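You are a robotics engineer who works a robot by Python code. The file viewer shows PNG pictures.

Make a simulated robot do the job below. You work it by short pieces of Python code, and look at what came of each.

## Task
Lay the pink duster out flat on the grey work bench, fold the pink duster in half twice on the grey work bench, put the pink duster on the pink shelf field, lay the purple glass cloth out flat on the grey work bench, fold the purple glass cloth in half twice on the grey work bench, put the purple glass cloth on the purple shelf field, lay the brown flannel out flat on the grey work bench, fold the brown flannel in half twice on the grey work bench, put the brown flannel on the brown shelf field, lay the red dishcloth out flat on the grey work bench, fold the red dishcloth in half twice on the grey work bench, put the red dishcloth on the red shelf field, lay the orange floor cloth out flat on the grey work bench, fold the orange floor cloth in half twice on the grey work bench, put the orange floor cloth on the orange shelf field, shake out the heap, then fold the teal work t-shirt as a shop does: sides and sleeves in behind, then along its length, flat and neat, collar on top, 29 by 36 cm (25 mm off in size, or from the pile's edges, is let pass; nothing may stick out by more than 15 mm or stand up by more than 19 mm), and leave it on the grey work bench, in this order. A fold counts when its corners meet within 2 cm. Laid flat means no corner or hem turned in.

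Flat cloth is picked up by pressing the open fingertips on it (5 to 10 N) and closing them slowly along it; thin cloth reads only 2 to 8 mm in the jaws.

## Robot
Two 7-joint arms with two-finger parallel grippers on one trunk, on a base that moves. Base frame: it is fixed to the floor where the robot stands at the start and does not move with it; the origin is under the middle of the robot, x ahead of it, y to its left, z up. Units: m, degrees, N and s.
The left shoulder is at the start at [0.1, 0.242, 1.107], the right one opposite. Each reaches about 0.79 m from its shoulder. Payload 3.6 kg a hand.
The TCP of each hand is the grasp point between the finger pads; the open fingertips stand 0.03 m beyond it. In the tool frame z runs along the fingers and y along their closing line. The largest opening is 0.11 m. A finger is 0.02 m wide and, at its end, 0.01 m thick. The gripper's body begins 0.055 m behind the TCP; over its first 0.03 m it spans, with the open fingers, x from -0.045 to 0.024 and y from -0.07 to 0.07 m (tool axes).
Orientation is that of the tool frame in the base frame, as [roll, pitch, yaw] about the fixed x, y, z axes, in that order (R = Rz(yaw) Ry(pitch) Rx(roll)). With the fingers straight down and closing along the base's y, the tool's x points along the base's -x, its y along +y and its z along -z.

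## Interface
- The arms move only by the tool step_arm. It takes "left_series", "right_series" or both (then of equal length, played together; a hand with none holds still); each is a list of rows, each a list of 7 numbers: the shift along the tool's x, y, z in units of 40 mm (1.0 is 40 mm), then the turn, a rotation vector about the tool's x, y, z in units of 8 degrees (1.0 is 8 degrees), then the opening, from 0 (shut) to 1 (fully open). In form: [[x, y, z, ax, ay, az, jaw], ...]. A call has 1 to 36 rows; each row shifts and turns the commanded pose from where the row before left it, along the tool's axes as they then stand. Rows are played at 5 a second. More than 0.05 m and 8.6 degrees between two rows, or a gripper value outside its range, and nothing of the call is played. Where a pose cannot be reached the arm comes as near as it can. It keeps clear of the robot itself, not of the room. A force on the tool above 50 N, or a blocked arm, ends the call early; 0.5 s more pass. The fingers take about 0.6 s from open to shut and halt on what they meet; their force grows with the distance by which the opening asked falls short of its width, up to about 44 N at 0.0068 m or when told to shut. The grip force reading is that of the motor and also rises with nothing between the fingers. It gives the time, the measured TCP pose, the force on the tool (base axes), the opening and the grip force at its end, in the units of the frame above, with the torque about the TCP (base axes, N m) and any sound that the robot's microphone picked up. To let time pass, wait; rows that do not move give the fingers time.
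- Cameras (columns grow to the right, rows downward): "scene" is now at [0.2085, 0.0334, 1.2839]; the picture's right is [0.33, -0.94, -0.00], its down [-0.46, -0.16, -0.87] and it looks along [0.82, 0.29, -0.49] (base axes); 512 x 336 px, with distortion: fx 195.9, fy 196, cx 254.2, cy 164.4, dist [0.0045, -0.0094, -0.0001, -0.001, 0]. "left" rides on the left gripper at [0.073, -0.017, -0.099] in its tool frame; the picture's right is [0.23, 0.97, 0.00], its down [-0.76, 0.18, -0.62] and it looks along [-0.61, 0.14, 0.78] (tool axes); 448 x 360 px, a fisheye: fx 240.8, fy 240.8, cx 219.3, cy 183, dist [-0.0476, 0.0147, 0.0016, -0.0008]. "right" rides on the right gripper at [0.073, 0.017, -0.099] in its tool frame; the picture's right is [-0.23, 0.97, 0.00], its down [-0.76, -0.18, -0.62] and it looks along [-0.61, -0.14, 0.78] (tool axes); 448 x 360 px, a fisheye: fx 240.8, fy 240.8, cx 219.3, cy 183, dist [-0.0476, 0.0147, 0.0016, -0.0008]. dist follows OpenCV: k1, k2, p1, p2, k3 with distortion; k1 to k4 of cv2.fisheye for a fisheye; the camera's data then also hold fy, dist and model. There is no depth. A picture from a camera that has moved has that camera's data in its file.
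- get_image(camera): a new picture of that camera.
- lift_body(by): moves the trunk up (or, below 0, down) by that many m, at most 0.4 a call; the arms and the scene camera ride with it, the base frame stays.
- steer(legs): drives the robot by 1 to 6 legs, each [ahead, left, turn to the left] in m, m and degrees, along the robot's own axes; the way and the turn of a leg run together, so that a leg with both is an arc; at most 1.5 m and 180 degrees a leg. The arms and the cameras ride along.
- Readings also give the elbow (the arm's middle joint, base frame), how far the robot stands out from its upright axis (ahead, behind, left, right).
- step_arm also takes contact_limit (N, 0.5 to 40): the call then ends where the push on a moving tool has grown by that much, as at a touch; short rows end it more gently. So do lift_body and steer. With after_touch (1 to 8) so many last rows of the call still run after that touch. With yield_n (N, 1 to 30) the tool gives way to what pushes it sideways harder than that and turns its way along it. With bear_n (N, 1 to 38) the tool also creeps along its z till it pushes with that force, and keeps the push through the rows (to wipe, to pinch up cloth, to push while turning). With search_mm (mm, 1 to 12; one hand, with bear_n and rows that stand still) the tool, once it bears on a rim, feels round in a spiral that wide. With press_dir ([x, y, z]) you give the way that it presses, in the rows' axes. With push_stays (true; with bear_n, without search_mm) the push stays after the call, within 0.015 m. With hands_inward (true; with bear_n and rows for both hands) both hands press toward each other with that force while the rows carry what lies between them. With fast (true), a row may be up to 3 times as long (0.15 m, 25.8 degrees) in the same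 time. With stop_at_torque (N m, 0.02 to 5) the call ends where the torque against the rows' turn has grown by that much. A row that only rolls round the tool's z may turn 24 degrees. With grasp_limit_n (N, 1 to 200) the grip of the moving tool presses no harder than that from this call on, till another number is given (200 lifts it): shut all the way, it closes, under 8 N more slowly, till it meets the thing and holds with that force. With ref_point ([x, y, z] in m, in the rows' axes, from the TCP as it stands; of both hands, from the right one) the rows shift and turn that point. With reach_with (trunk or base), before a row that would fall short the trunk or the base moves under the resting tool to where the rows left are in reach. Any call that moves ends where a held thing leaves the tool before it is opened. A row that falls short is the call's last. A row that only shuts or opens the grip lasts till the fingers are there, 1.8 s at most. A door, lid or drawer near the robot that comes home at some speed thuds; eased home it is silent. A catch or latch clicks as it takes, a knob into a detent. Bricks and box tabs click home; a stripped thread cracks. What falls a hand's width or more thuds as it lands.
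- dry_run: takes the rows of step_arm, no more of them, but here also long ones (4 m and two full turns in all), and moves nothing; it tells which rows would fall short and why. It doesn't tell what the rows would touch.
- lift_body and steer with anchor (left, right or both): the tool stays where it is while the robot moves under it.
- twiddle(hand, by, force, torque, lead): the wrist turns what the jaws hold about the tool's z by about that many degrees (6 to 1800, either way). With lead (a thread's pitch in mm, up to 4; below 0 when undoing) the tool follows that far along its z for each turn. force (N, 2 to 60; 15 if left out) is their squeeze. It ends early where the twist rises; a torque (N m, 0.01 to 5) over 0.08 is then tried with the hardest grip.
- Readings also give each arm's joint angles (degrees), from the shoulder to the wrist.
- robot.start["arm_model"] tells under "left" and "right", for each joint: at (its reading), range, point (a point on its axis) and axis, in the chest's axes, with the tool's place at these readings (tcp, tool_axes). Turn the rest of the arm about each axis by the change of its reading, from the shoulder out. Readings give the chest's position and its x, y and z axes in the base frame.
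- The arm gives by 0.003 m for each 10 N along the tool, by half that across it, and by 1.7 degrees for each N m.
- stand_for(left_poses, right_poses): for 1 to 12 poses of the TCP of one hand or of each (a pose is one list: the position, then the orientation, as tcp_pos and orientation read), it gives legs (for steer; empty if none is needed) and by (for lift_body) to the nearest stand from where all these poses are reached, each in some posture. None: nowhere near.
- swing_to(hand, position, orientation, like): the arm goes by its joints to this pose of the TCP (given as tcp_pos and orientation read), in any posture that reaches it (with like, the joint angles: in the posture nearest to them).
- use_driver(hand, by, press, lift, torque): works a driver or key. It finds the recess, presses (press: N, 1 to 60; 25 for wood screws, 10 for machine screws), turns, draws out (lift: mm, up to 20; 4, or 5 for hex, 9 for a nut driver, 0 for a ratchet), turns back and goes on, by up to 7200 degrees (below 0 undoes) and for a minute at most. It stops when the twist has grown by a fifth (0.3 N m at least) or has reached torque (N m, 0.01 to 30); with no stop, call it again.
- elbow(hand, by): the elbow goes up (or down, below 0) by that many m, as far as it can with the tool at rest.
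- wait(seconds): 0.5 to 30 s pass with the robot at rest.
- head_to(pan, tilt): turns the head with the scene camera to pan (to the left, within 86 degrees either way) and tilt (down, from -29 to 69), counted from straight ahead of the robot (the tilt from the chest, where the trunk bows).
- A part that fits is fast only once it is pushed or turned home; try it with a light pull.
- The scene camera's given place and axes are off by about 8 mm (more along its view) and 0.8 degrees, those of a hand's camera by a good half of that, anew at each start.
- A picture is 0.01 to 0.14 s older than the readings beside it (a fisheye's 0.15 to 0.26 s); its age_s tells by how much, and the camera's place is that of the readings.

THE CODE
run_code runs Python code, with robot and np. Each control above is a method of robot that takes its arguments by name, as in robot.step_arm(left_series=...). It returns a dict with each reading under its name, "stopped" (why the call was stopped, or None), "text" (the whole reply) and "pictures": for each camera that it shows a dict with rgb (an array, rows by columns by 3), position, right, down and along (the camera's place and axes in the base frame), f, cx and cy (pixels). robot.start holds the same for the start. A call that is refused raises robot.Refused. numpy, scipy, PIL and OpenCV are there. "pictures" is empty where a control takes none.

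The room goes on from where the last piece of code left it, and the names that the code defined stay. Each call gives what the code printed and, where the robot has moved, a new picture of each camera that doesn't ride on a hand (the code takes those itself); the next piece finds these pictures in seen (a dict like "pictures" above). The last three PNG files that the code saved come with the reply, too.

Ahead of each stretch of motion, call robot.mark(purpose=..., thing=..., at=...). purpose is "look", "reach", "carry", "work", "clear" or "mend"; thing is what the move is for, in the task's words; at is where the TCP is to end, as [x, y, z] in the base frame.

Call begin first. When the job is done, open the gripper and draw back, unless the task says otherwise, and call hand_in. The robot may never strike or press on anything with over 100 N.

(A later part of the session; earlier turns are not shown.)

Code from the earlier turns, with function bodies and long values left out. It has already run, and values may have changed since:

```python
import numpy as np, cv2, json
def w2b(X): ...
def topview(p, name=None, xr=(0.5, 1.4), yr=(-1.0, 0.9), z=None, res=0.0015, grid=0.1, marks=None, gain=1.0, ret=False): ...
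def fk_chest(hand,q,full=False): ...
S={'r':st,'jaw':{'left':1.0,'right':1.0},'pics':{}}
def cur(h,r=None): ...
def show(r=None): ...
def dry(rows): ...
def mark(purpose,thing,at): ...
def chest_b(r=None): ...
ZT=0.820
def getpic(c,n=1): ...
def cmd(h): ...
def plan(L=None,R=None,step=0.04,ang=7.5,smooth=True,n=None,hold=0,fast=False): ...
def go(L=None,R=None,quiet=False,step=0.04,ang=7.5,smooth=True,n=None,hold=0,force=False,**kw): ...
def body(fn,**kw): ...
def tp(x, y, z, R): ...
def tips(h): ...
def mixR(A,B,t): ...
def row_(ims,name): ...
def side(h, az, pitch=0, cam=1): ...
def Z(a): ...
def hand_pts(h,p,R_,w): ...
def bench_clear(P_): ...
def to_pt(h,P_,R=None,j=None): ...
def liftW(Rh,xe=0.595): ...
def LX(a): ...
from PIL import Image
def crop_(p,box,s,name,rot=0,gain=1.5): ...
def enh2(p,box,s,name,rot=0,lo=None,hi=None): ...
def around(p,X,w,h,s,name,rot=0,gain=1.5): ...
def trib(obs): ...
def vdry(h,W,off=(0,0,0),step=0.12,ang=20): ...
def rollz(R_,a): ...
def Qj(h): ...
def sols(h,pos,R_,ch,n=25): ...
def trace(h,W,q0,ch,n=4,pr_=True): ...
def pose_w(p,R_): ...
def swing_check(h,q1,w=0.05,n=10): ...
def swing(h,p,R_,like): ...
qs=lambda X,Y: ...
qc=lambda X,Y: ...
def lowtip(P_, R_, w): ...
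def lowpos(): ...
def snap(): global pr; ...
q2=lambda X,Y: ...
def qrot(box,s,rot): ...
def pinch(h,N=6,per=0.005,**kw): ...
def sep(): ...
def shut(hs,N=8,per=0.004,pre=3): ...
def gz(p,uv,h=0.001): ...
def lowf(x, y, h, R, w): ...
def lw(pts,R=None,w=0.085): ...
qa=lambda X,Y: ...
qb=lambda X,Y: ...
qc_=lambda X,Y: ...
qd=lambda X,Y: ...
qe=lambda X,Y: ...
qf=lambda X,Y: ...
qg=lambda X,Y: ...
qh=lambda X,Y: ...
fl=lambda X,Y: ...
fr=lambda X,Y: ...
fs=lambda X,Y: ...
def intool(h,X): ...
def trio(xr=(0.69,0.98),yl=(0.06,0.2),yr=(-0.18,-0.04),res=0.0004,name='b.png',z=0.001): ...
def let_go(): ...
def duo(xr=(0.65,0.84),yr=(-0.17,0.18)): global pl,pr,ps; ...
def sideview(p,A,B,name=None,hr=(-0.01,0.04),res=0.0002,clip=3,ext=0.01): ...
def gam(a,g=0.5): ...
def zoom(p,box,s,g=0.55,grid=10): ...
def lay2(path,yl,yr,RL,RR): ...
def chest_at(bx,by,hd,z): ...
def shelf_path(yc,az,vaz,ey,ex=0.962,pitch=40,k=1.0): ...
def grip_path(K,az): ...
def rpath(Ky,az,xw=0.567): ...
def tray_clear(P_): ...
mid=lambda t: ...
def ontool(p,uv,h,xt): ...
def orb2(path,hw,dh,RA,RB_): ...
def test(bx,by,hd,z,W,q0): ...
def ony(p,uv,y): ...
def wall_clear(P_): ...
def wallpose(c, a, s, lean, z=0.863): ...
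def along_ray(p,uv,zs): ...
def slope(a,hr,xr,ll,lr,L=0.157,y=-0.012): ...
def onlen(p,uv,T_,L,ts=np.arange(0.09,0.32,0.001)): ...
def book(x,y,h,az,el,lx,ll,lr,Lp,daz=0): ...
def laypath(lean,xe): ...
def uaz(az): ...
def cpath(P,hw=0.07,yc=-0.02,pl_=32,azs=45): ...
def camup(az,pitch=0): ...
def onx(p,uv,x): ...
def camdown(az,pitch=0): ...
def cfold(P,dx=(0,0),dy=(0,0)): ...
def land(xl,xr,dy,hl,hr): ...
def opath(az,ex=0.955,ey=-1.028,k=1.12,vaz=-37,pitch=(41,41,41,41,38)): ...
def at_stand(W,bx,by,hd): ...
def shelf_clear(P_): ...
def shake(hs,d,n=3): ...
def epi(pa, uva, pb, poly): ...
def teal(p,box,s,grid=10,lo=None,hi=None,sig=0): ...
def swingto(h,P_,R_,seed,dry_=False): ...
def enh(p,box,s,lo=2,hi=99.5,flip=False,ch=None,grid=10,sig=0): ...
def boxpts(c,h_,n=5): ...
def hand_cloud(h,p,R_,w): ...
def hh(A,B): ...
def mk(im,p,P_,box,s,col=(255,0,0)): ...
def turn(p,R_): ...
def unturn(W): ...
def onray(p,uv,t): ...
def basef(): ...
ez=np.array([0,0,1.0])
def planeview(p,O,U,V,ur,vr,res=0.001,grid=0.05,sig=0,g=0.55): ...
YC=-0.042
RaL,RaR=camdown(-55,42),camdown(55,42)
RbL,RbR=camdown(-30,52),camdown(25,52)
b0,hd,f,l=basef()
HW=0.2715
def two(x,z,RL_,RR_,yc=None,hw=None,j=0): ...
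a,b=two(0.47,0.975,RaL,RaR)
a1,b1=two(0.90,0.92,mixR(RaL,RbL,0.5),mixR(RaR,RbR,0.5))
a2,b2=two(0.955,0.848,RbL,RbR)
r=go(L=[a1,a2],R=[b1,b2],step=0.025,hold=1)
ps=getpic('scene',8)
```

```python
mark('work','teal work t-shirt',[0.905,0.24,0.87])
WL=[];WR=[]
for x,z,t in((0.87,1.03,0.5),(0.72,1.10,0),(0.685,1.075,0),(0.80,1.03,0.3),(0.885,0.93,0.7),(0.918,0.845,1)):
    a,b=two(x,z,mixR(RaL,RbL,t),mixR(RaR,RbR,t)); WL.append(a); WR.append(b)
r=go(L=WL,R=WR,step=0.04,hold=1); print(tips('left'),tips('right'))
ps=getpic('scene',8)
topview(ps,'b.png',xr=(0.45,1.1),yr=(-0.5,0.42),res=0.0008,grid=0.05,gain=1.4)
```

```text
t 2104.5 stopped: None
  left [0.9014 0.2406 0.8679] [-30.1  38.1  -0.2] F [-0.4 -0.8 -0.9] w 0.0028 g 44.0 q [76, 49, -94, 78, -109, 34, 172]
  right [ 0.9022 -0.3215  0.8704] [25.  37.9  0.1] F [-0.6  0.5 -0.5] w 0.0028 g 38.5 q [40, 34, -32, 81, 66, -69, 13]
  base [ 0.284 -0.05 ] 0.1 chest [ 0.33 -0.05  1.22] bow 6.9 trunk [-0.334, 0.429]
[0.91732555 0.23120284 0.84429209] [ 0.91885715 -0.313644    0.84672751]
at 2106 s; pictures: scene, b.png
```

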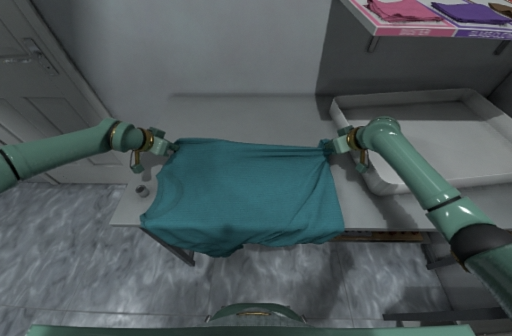

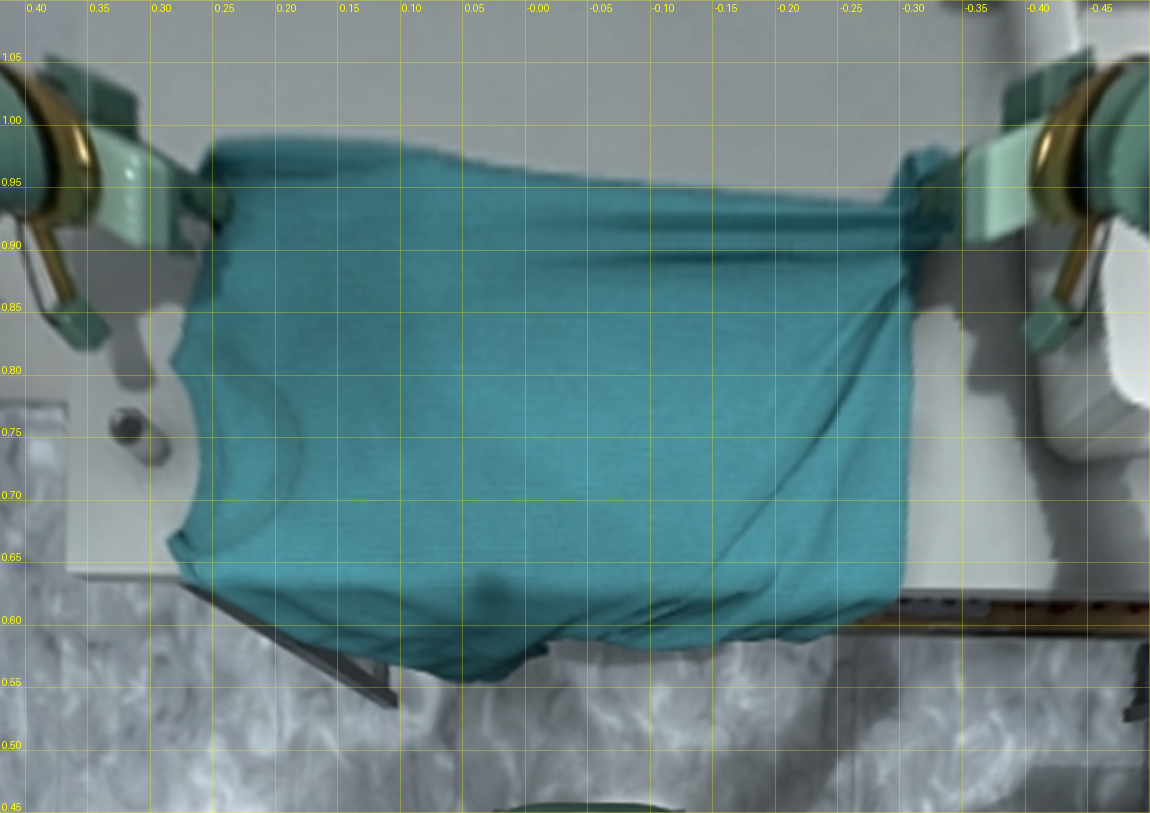

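```python
W={}
for h,sg in(('left',1),('right',-1)):
    p,R_=cmd(h)
    Rn=camdown(-sg*50,40)
    W[h]=[(p,R_,0.14),(p-0.03*R_[:,2]+[0,sg*0.004,0.008],R_,0.2),(p+[-0.08,sg*0.035,0.10],mixR(R_,Rn,0.5),0.3),(tp(0.74,YC+sg*0.33,0.96,Rn),Rn,0.35)]
mark('clear','teal work t-shirt',W['left'][-1][0])
r=go(L=W['left'][:2],R=W['right'][:2],n=5,smooth=False,quiet=True)
r=go(L=W['left'][2:],R=W['right'][2:],step=0.04)
ps=getpic('scene',8)
topview(ps,'b.png',xr=(0.45,1.1),yr=(-0.5,0.42),res=0.0008,grid=0.05,gain=1.4)
```

```text
t 2110.1 stopped: None
  left [0.7234 0.3046 0.9814] [-50.1  50.2   0.1] F [0.3 0.3 0.9] w 0.038 g 0.1 q [66, 90, -82, 114, -66, 33, 117]
  right [ 0.7245 -0.39    0.9791] [50.4 49.8 -0.3] F [-0.3 -0.3  0.3] w 0.0385 g 0.1 q [-5, 67, 6, 115, 111, -59, -23]
  base [ 0.284 -0.05 ] 0.1 chest [ 0.33 -0.05  1.22] bow 6.9 trunk [-0.334, 0.429]
at 2110 s; pictures: scene, b.png
```

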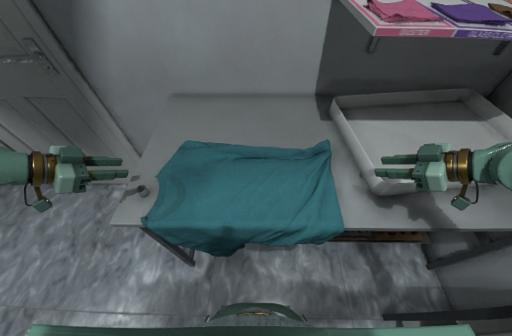

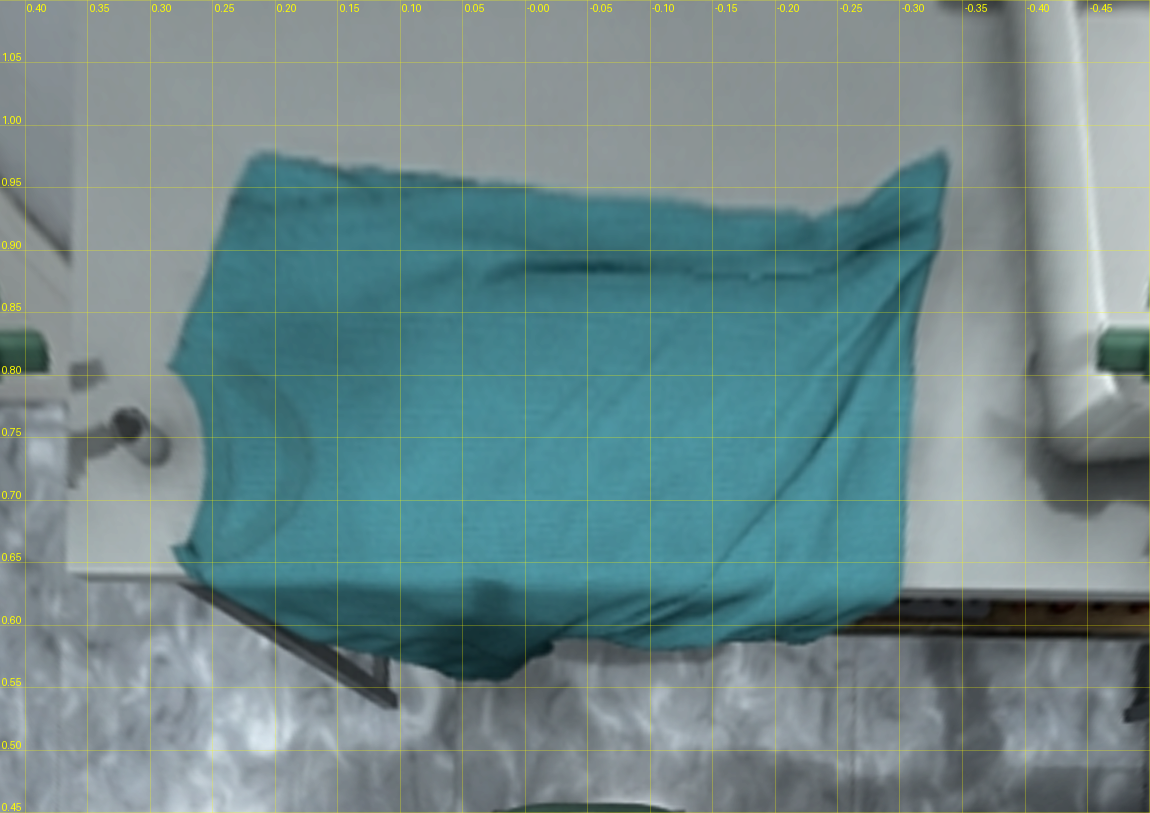

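```python
mark('reach','teal work t-shirt',[0.625,0.26,0.77])
r=body('steer',legs=[[-0.225,0.02,0]]); 
r=body('lift_body',by=-0.13); show(r); print(tips('left'),tips('right'))
r=body('head_to',pan=0,tilt=32)
ps=getpic('scene',12); print(w2b(ps['position']))
zoom(ps,(0,0,512,336),2.4,0.6,grid=50).save('a.png')
O=np.array([0.628,0,ZT]); U=np.array([0,-1.0,0])
a=planeview(ps,O,U,-ez,(-0.42,0.45),(-0.08,0.38),res=0.0007); b=planeview(ps,O,U,-ez,(-0.42,0.45),(-0.08,0.38),res=0.0007,sig=3)
im=Image.new('RGB',(a.width,2*a.height)); im.paste(a,(0,0)); im.paste(b,(0,a.height)); im.save('b.png')
```

```text
t 2114.3 stopped: None
  left [0.4962 0.3259 0.8517] [-49.8  50.1   0.2] F [-1.   0.8 -0.3] w 0.038 g 0.0 q [35, 101, -51, 122, -46, 23, 103]
  right [ 0.4988 -0.3695  0.849 ] [50.3 49.9 -0.2] F [-0.1  0.1  0.1] w 0.0385 g 0.0 q [-20, 66, 24, 124, 112, -57, -24]
  base [ 0.058 -0.029] -0.1 chest [ 0.148 -0.028  1.089] bow 14.3 trunk [-0.204, 0.56]
[0.51110607 0.30843672 0.83245663] [ 0.51351559 -0.35188329  0.82967641]
[ 0.28067452 -0.03044861  1.26103579]
at 2116 s; pictures: scene, a.png, b.png
```

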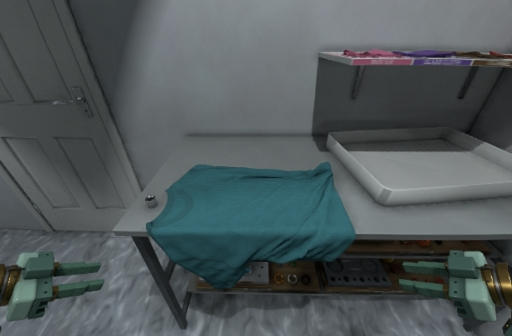

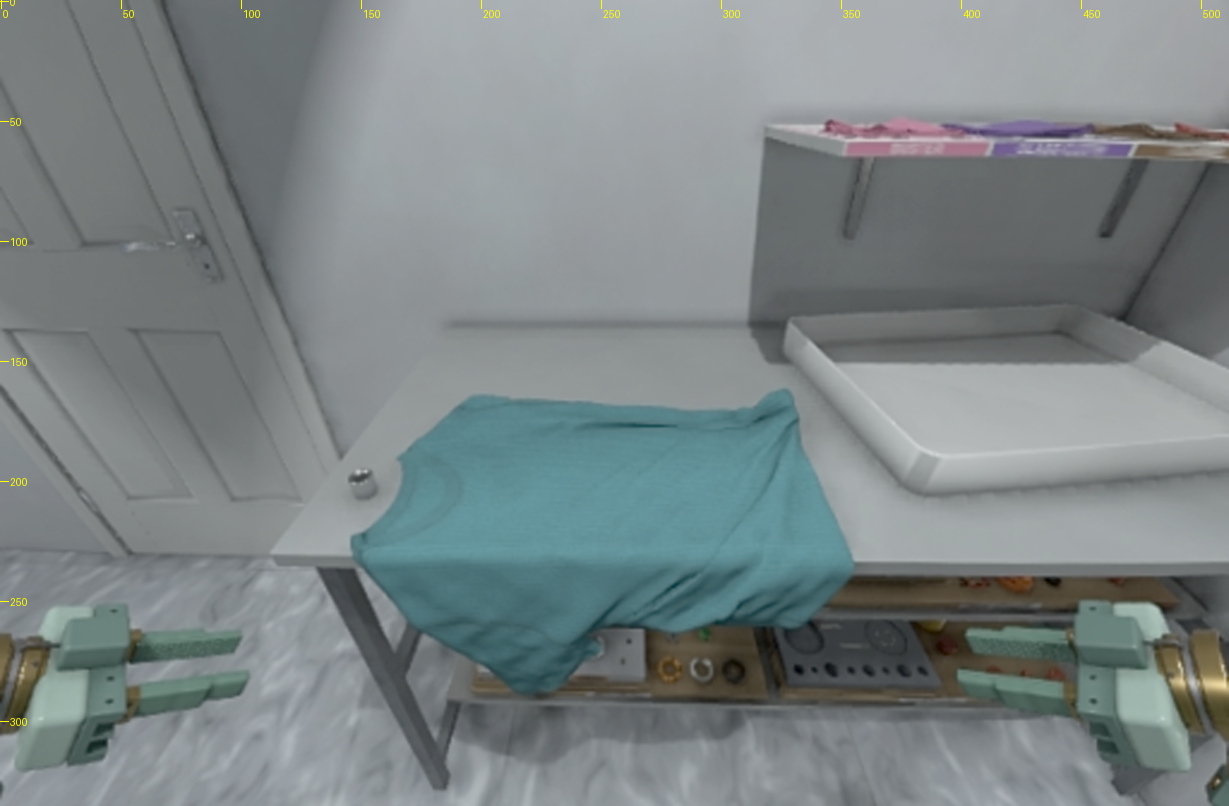

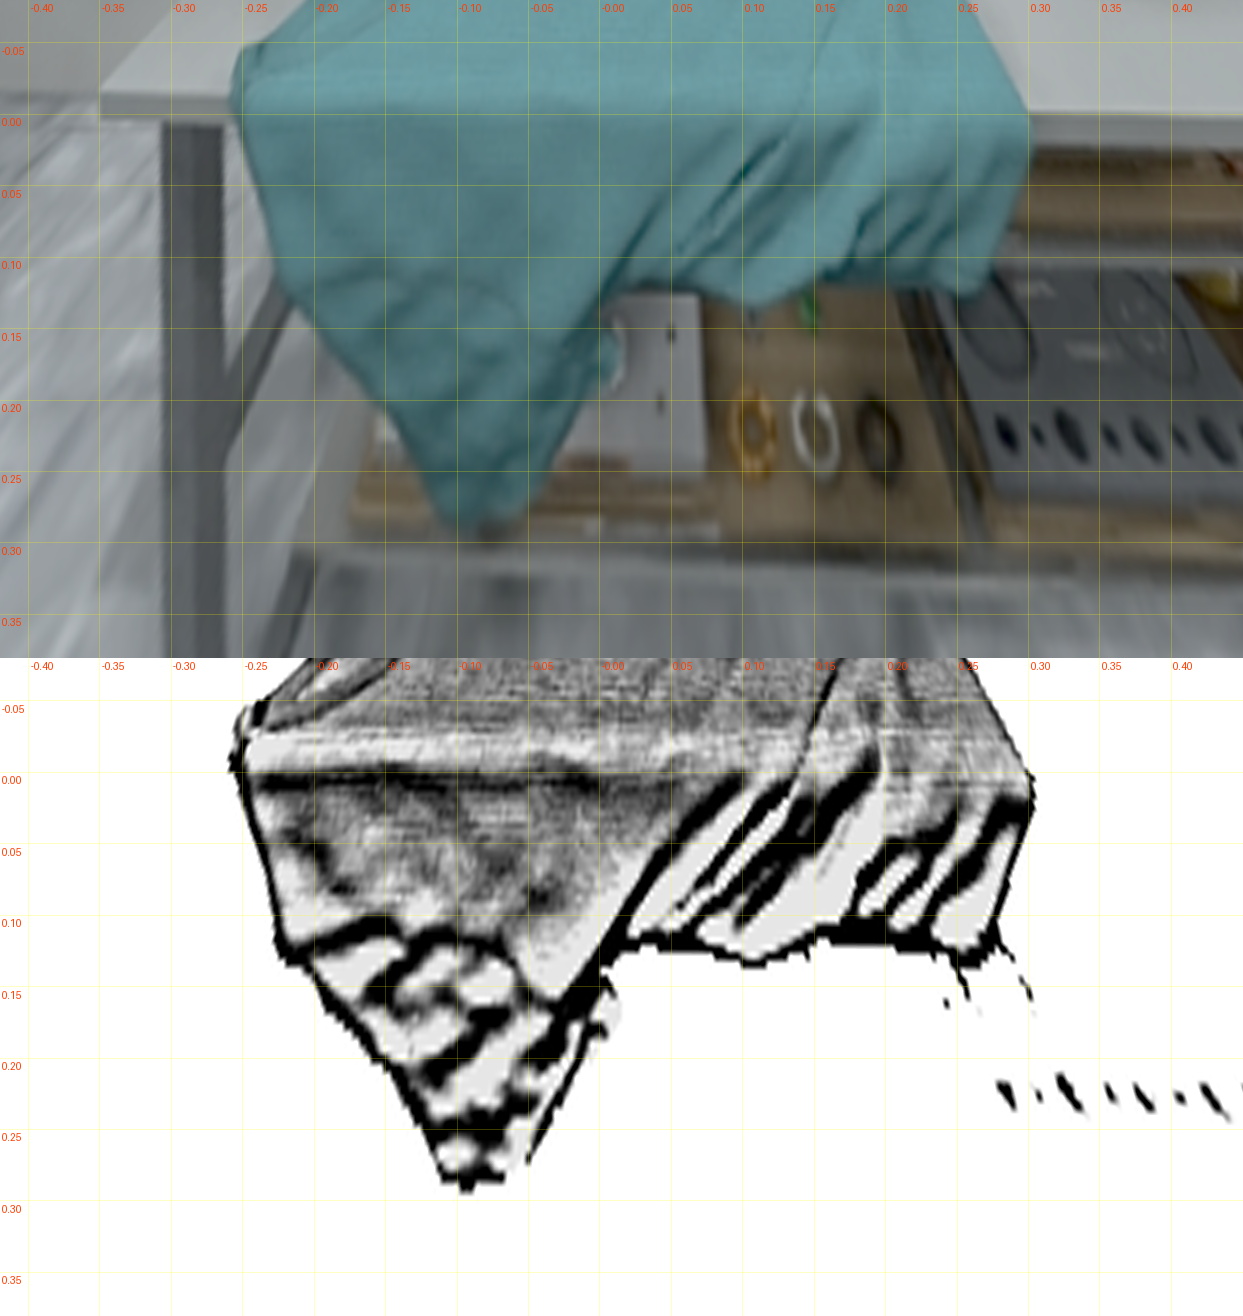

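```python
ps0=ps
mark('look','teal work t-shirt',tips('right'))
r=body('head_to',pan=-32,tilt=38)
ps=getpic('scene',4); pr=getpic('right',3); pl=getpic('left',3)
zoom(ps,(0,0,512,336),2.4,0.6,grid=50).save('a.png')
row_([zoom(pl,(0,0,448,360),1.8,0.55,grid=50),zoom(pr,(0,0,448,360),1.8,0.55,grid=50)],'c.png')
```

```text
at 2117 s; pictures: scene, a.png, c.png
```

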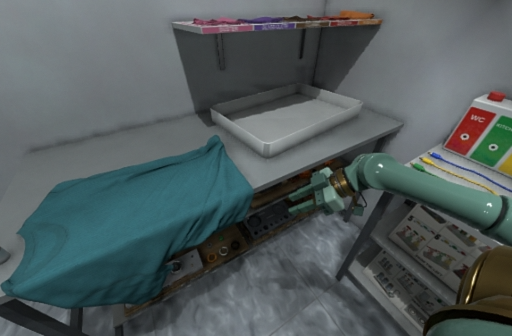

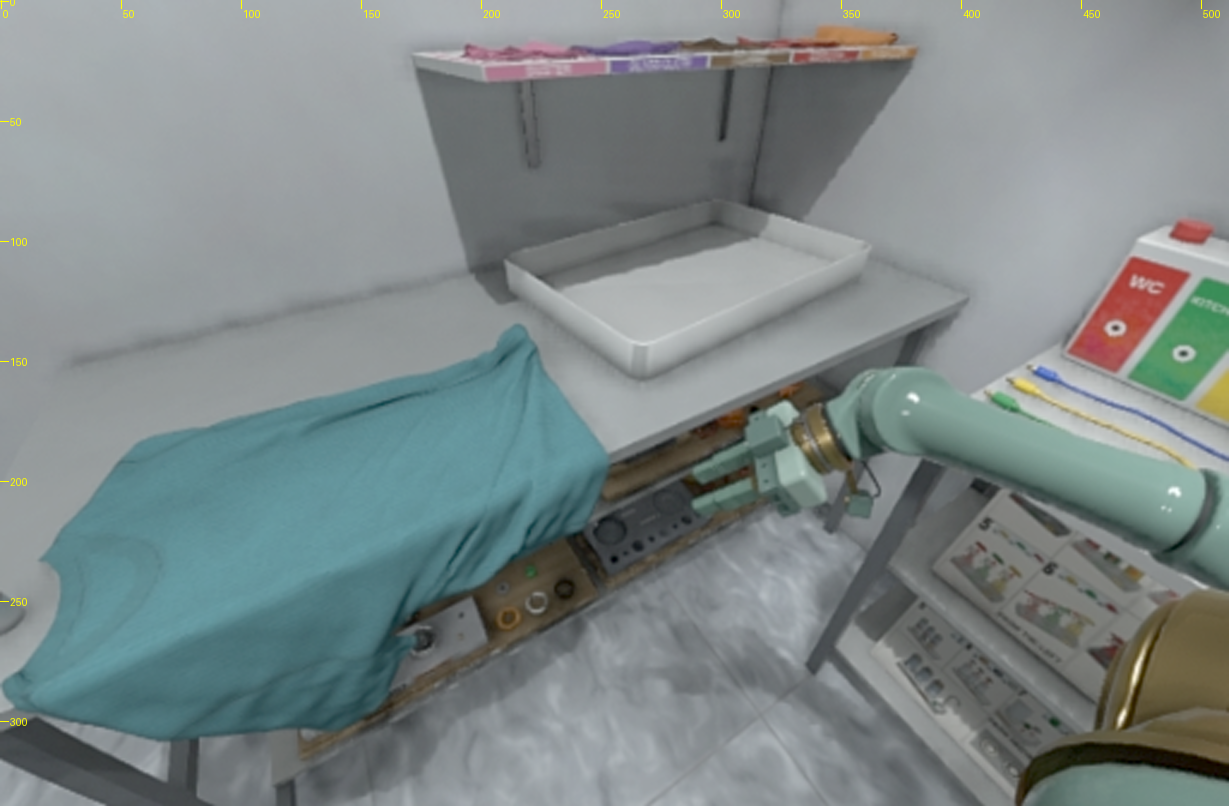

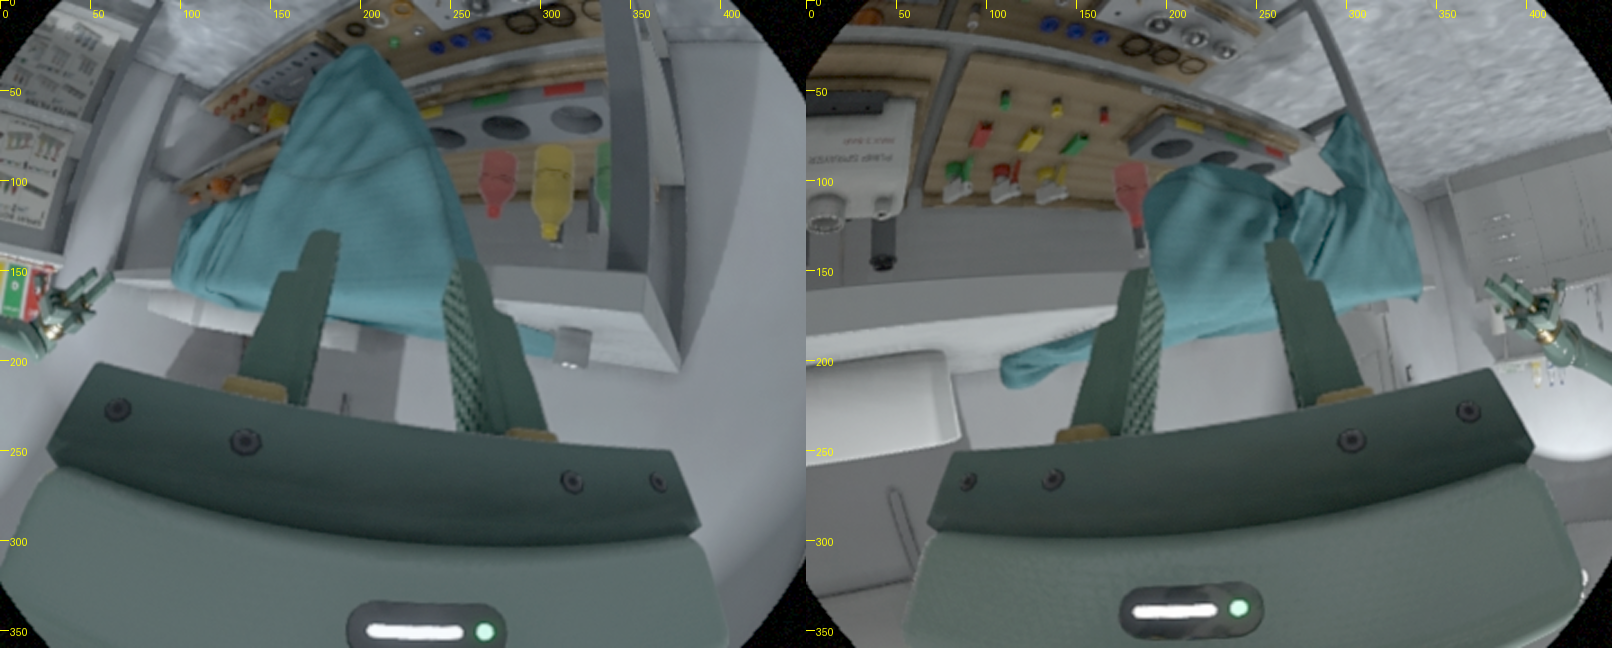

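```python
print('table foot',gz(ps,(339,280),-ZT), 'leg top',onx(ps,(388,193),0.44))
print('bench leg',trib([(ps0,(133,237.5)),(pl,(357,152))]),trib([(ps0,(148,237.5)),(pl,(337,150))]))
pr=getpic('right',12); ps=getpic('scene',12); pl=getpic('left',12)
bx=(170,55,350,195)
row_([zoom(pr,bx,4.5,0.55),enh(pr,bx,4.5,sig=3,lo=4,hi=96)],'c.png')
bx=(150,160,265,300)
row_([zoom(ps,bx,6,0.55),enh(ps,bx,6,sig=3,lo=4,hi=96)],'a.png')
print(w2b(S['r']['right_elbow']) if 'right_elbow' in S['r'] else [k for k in S['r']])
```

```text
table foot [[ 0.41504101 -0.75670894  0.        ]] leg top [ 0.44       -0.80390277  0.68779305]
bench leg (array([0.6665, 0.3487, 0.7777]), array([ 6.4, 17.1])) (array([0.6797, 0.3161, 0.7687]), array([ 8.3, 21. ]))
[ 0.12867329 -0.5650349   0.9779    ]
at 2117 s; pictures: c.png, a.png
```

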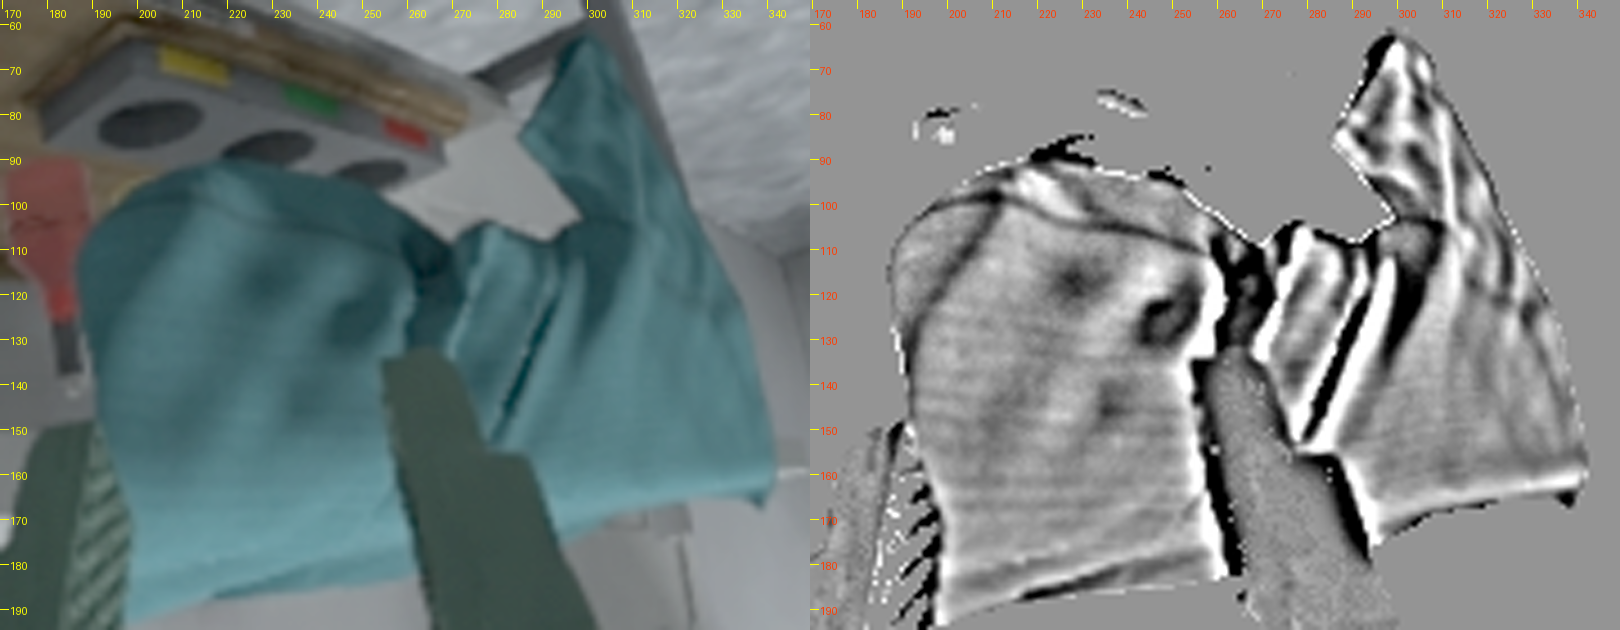

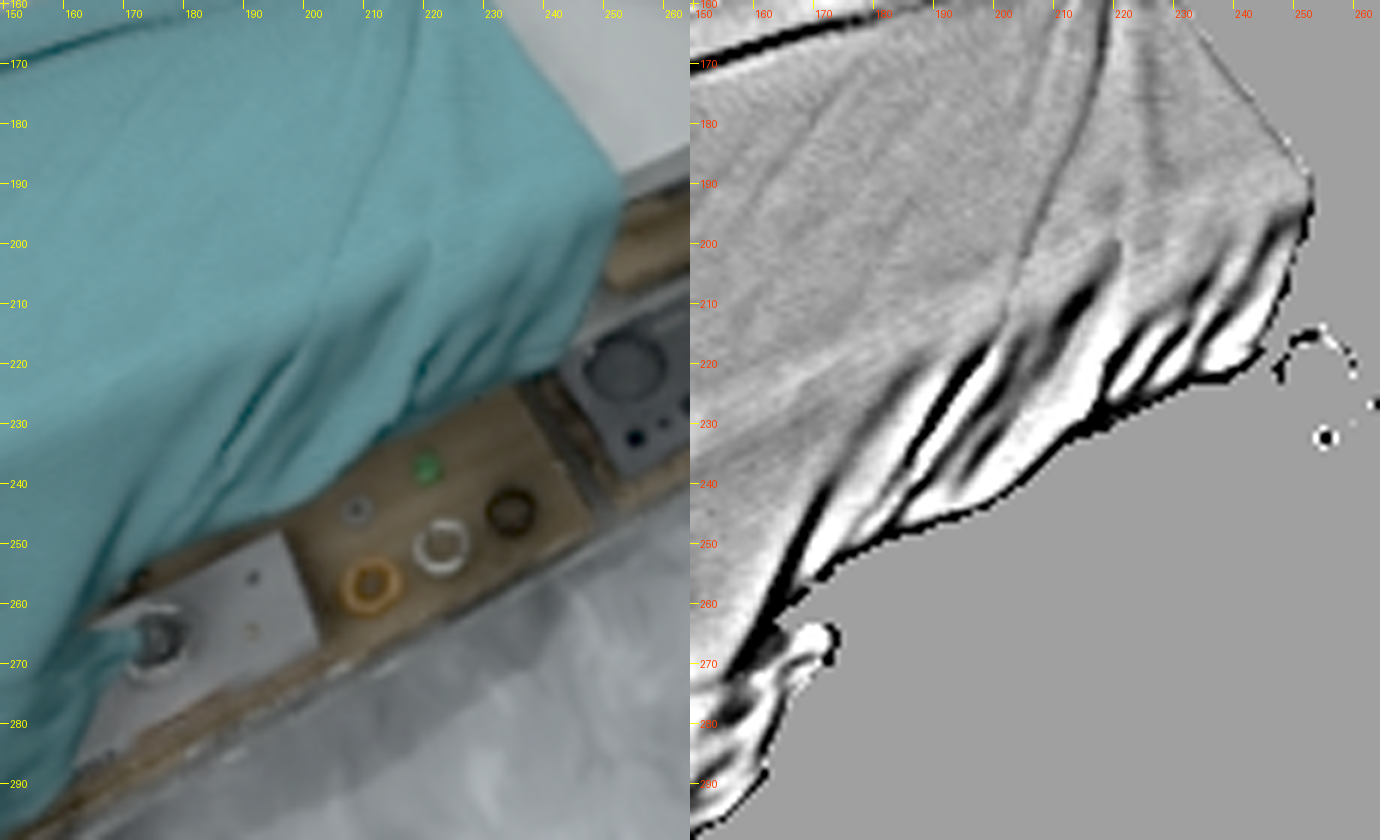

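```python
print('red bottle',trib([(pl,(275,98)),(pr,(180,103))]))
print('grey block corner',trib([(pl,(233,58)),(pr,(178,78))]))
for uvr,uvs in(((188,110),(243,218)),((212,97),(240,222)),((190,150),(249,205))):
    print(trib([(pr,uvr),(ps,uvs)]))
zoom(pl,(200,0,400,200),5,0.5,grid=20).save('c.png')
bx=(100,215,200,300); zoom(ps0,bx,9,0.5).save('a.png')
```

```text
red bottle (array([1.0551, 0.0108, 0.516 ]), array([0.4, 0.4]))
grey block corner (array([ 0.9163, -0.0655,  0.4611]), array([10.2, 11.1]))
(array([ 0.6323, -0.2643,  0.7274]), array([13.6,  5.7]))
(array([ 0.6179, -0.2431,  0.7201]), array([5.3, 2.3]))
(array([ 0.6201, -0.2829,  0.7874]), array([12.7,  4.9]))
at 2117 s; pictures: c.png, a.png
```

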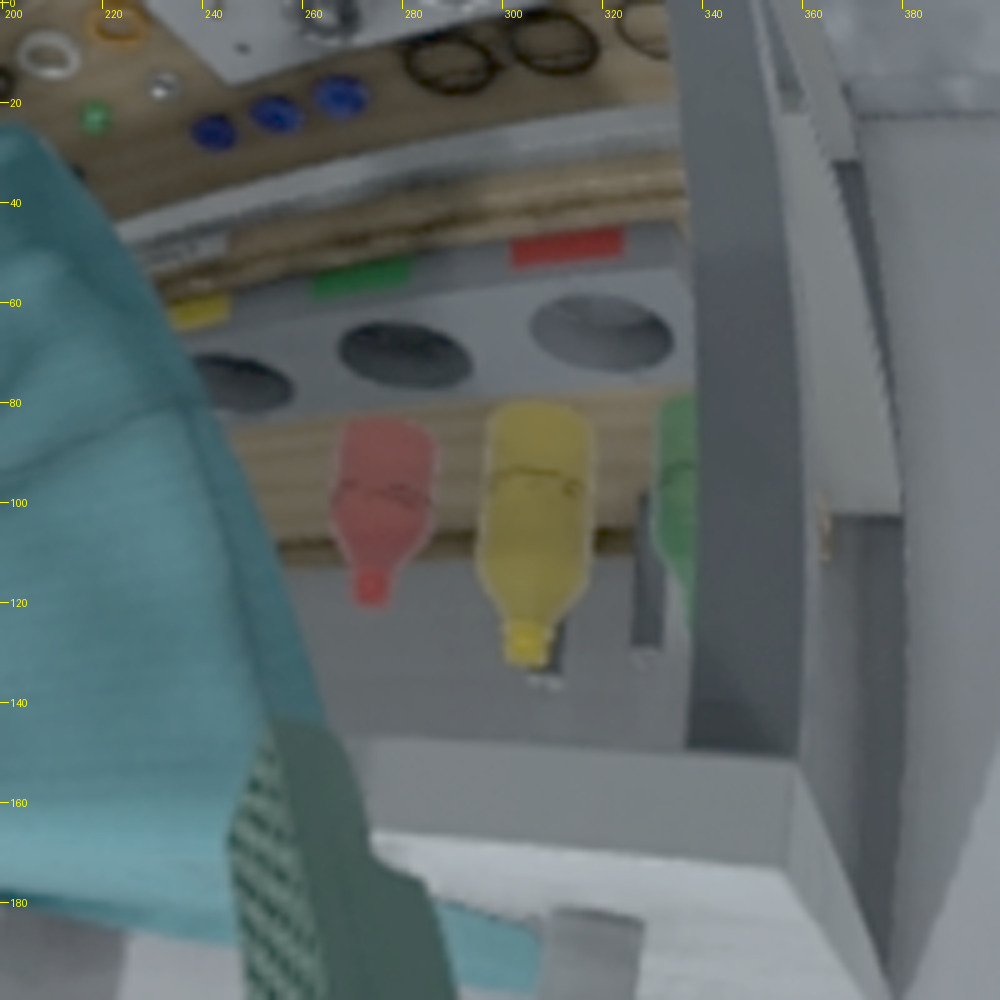

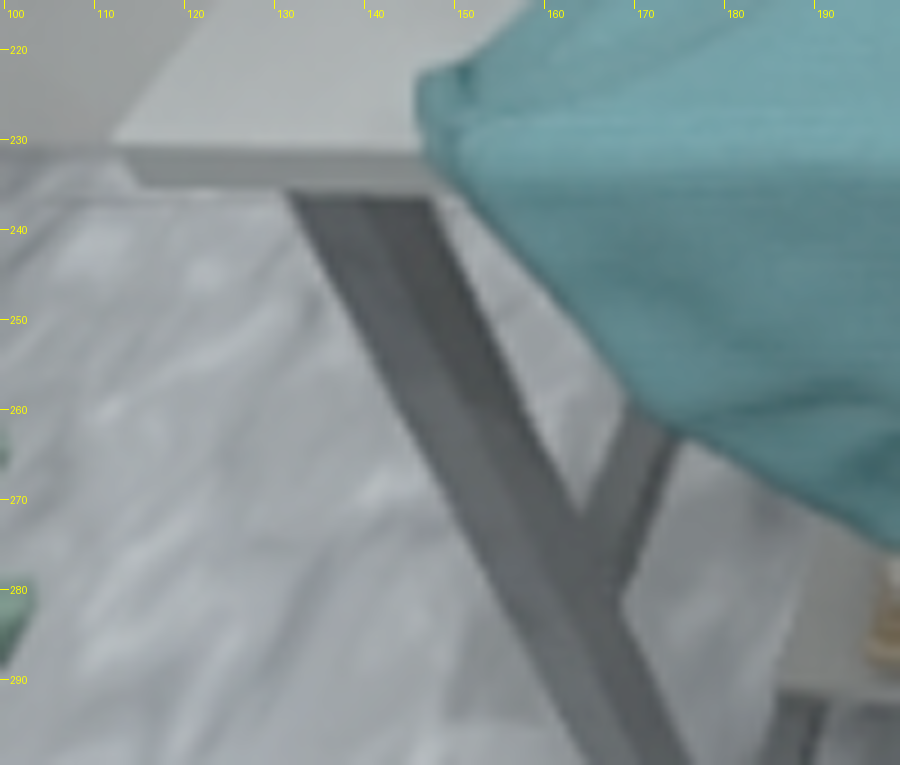

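```python
RgL=camdown(-45,0); RgR=camdown(78,15)
WL=[(tp(0.55,0.315,0.775,RgL),RgL,0.38),(tp(0.595,0.29,0.765,RgL),RgL,0.38)]
Rm=mixR(cur('right')[1],RgR,0.7)
WR=[(tp(0.54,-0.36,0.73,Rm),Rm,0.4),(tp(0.615,-0.355,0.715,RgR),RgR,0.4)]
trace('left',[cur('left')]+WL,S['r']['left_joint angles'],chest_b()); trace('right',[cur('right')]+WR,S['r']['right_joint angles'],chest_b())
def slab_clear(P_):
    # distance of points to the slab and to the left front leg
    d=np.maximum(0,np.stack([0.635-P_[:,0],P_[:,1]-0.367,np.maximum(P_[:,2]-0.82,0.80-P_[:,2])],1))
    e=np.maximum(0,np.stack([np.maximum(0.655-P_[:,0],P_[:,0]-0.70),np.maximum(0.295-P_[:,1],P_[:,1]-0.34),P_[:,2]-0.80],1))
    return round(float(np.linalg.norm(d,axis=1).min()),4),round(float(np.linalg.norm(e,axis=1).min()),4)
for h,W in(('left',WL),('right',WR)):
    print(h,[slab_clear(hand_cloud(h,p,R_,j*0.11)) for p,R_,j in W])
print(dry(plan(WL,WR)))
```

```text
[ 35 100 -51 122 -47  23 104] e 0.000 elbow [0.17 0.52 1.12]
   [ 50  77 -89  91  26  64   0] e 0.000 elbow [0.22 0.51 1.01]
   [ 53  70 -88  86  27  59   4] e 0.000 elbow [0.25 0.5  0.98]
   [-19  67  24 123 112 -57 -24] e 0.000 elbow [ 0.13 -0.56  0.98]
   [ 13  51  -6  81 146 -84 -69] e 0.000 elbow [ 0.19 -0.51  0.89]
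   [  47   37  -19   37  155 -113  -73] e 0.000 elbow [ 0.33 -0.45  0.89]
left [(0.0649, 0.0832), (0.0309, 0.0382)]
right [(0.055, 0.6562), (0.0046, 0.6447)]
every row is in reach
at 2117 s; pictures: scene
```

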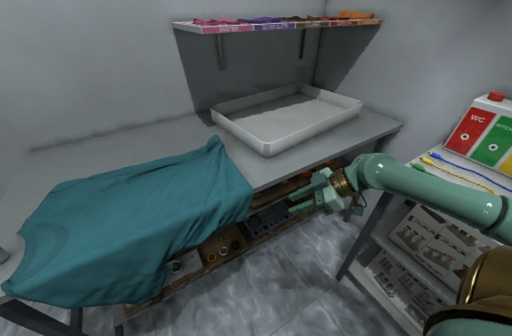

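```python
RgR=camdown(70,4); Rm=mixR(cur('right')[1],RgR,0.8)
WR=[(tp(0.535,-0.36,0.735,Rm),Rm,0.4),(tp(0.61,-0.35,0.72,RgR),RgR,0.4)]
print([slab_clear(hand_cloud('right',p+[0.008,0,0],R_,j*0.11)) for p,R_,j in WR])
mark('reach','teal work t-shirt',[0.625,0.26,0.77])
r=go(L=WL,R=WR,step=0.03,hold=1)
r=body('head_to',pan=0,tilt=38)
pr=getpic('right',12); ps=getpic('scene',8); pl=getpic('left',10)
bx=(130,20,330,220)
row_([zoom(pr,bx,4,0.5,grid=20),enh(pr,bx,4,sig=3,lo=4,hi=96,grid=20)],'c.png')
bx=(100,20,380,260)
zoom(pl,bx,3.6,0.5,grid=20).save('b.png')
```

```text
[(0.0648, 0.6555), (0.0332, 0.6369)]
t 2119.5 stopped: None
  left [0.5734 0.3118 0.7668] [159.3  89.9 155.6] F [ 0.2 -0.8 -0.2] w 0.0415 g 0.1 q [52, 70, -86, 85, 26, 59, 4]
  right [ 0.6008 -0.3781  0.7217] [74.6 86.1 -4.5] F [0.4 0.2 0.4] w 0.0434 g 0.0 q [38, 31, 2, 41, 151, -115, -72]
  base [ 0.058 -0.029] -0.1 chest [ 0.148 -0.028  1.09 ] bow 14.3 trunk [-0.204, 0.56]
at 2121 s; pictures: scene, c.png, b.png
```

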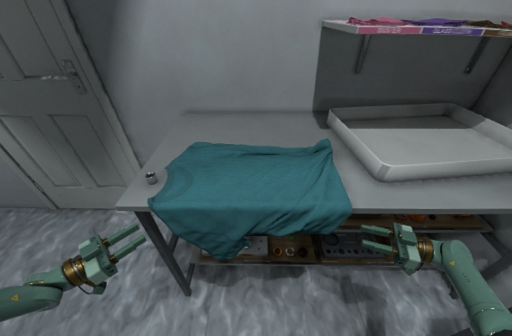

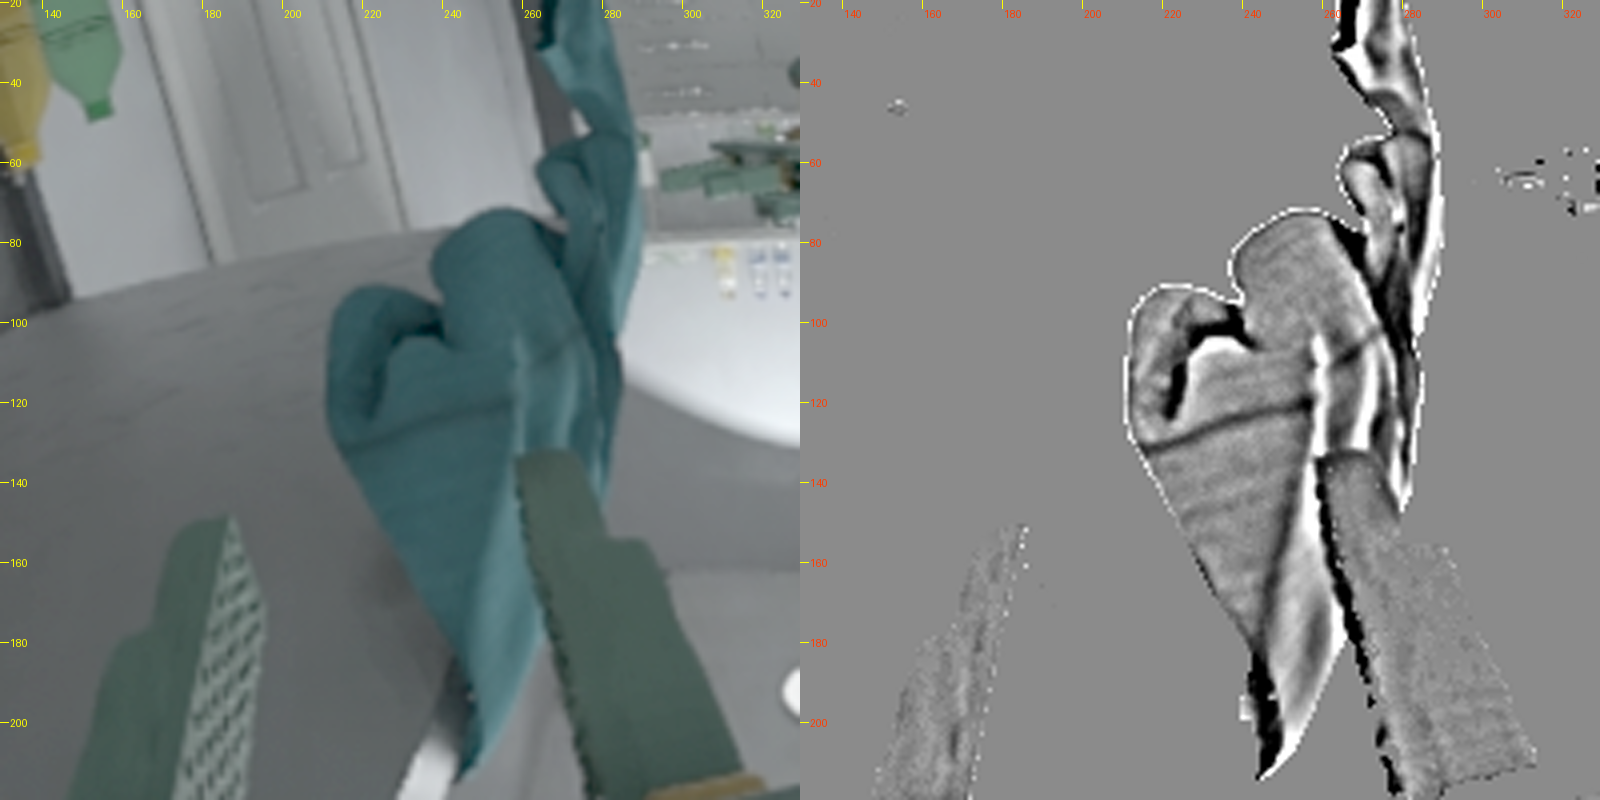

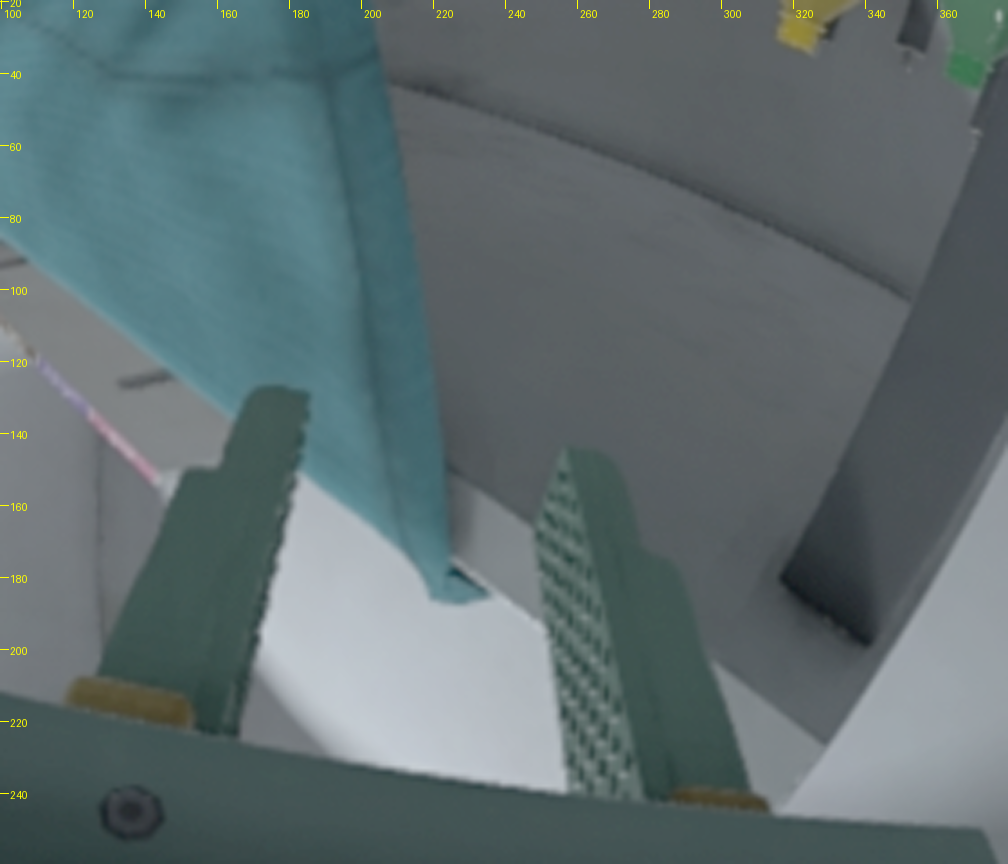

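```python
mark('look','teal work t-shirt',[0.74,-0.33,0.68])
r=body('lift_body',by=-0.08,anchor='both'); show(r)
Rv=side('right',48,-5,-1); Rm=mixR(cur('right')[1],Rv,0.5)
WR=[(tp(0.64,-0.36,0.69,Rm),Rm,0.4),(tp(0.765,-0.325,0.685,Rv),Rv,0.4)]
print([slab_clear(hand_cloud('right',p+[0.008,0,0],R_,j*0.11)) for p,R_,j in WR])
out=trace('right',[cur('right')]+WR,S['r']['right_joint angles'],chest_b())
c,Rc=chest_b(); print((fk_chest('right',out[-1][0],True)[2]@Rc.T+c).round(3))
print(dry(plan(None,WR)))
```

```text
t 2122.8 stopped: None
  left [0.5735 0.312  0.7669] [-175.9   89.9  130.9] F [-0.6 -0.  -0.4] w 0.0415 g 0.0 q [59, 85, -83, 105, 31, 51, 5]
  right [ 0.601  -0.3779  0.7217] [73.8 86.  -3.8] F [-0.7 -0.6 -0.7] w 0.0434 g 0.2 q [28, 36, 9, 74, 153, -105, -58]
  base [ 0.058 -0.029] -0.1 chest [ 0.184 -0.028  1.013] bow 20.1 trunk [-0.124, 0.64]
[(0.0375, 0.6407), (0.0527, 0.6149)]
   [  28   36    9   73  153 -105  -58] e 0.000 elbow [ 0.27 -0.46  0.76]
   [  29   22   25   73  134 -104 -102] e 0.000 elbow [ 0.27 -0.4   0.73]
   [  52   11   35   43  117  -99 -165] e 0.000 elbow [ 0.39 -0.35  0.76]
[[ 0.203 -0.202  1.006]
 [ 0.203 -0.27   1.006]
 [ 0.252 -0.288  0.929]
 [ 0.386 -0.346  0.763]
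 [ 0.458 -0.386  0.713]
 [ 0.618 -0.488  0.666]
 [ 0.655 -0.447  0.671]]
every row is in reach
at 2123 s; pictures: scene
```

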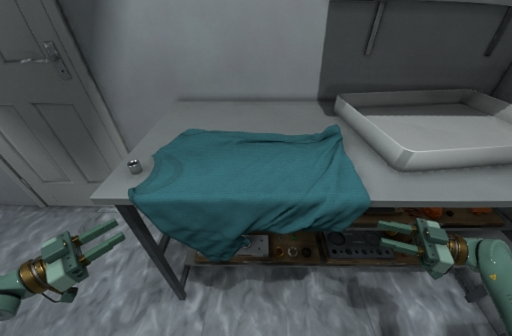

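```python
Rv=mixR(camdown(48,-5),side('right',48,-5,-1),0.8); Rm=mixR(cur('right')[1],Rv,0.5)
WR=[(tp(0.64,-0.36,0.69,Rm),Rm,0.4),(tp(0.765,-0.325,0.69,Rv),Rv,0.4)]
print([slab_clear(hand_cloud('right',p+[0.008,0,0],R_,j*0.11)) for p,R_,j in WR])
r=go(R=WR,step=0.03,hold=1)
pr_side=pr; pr=getpic('right',12)
zoom(pr,(0,0,448,360),2.6,0.45,grid=20).save('c.png')
```

```text
[(0.0439, 0.6394), (0.0437, 0.6082)]
t 2125.4 stopped: None
  left [0.5734 0.3119 0.7666] [175.9  89.9 139. ] F [-0.1 -0.2  0.3] w 0.0415 g 0.1 q [59, 85, -83, 106, 32, 51, 6]
  right [ 0.7456 -0.3487  0.6884] [139.9  18.2 -95.2] F [0.4 0.2 0.2] w 0.0434 g 0.0 q [51, 12, 30, 46, 120, -96, -145]
  base [ 0.058 -0.029] -0.1 chest [ 0.186 -0.029  1.012] bow 20.3 trunk [-0.124, 0.64]
at 2125 s; pictures: scene, c.png
```

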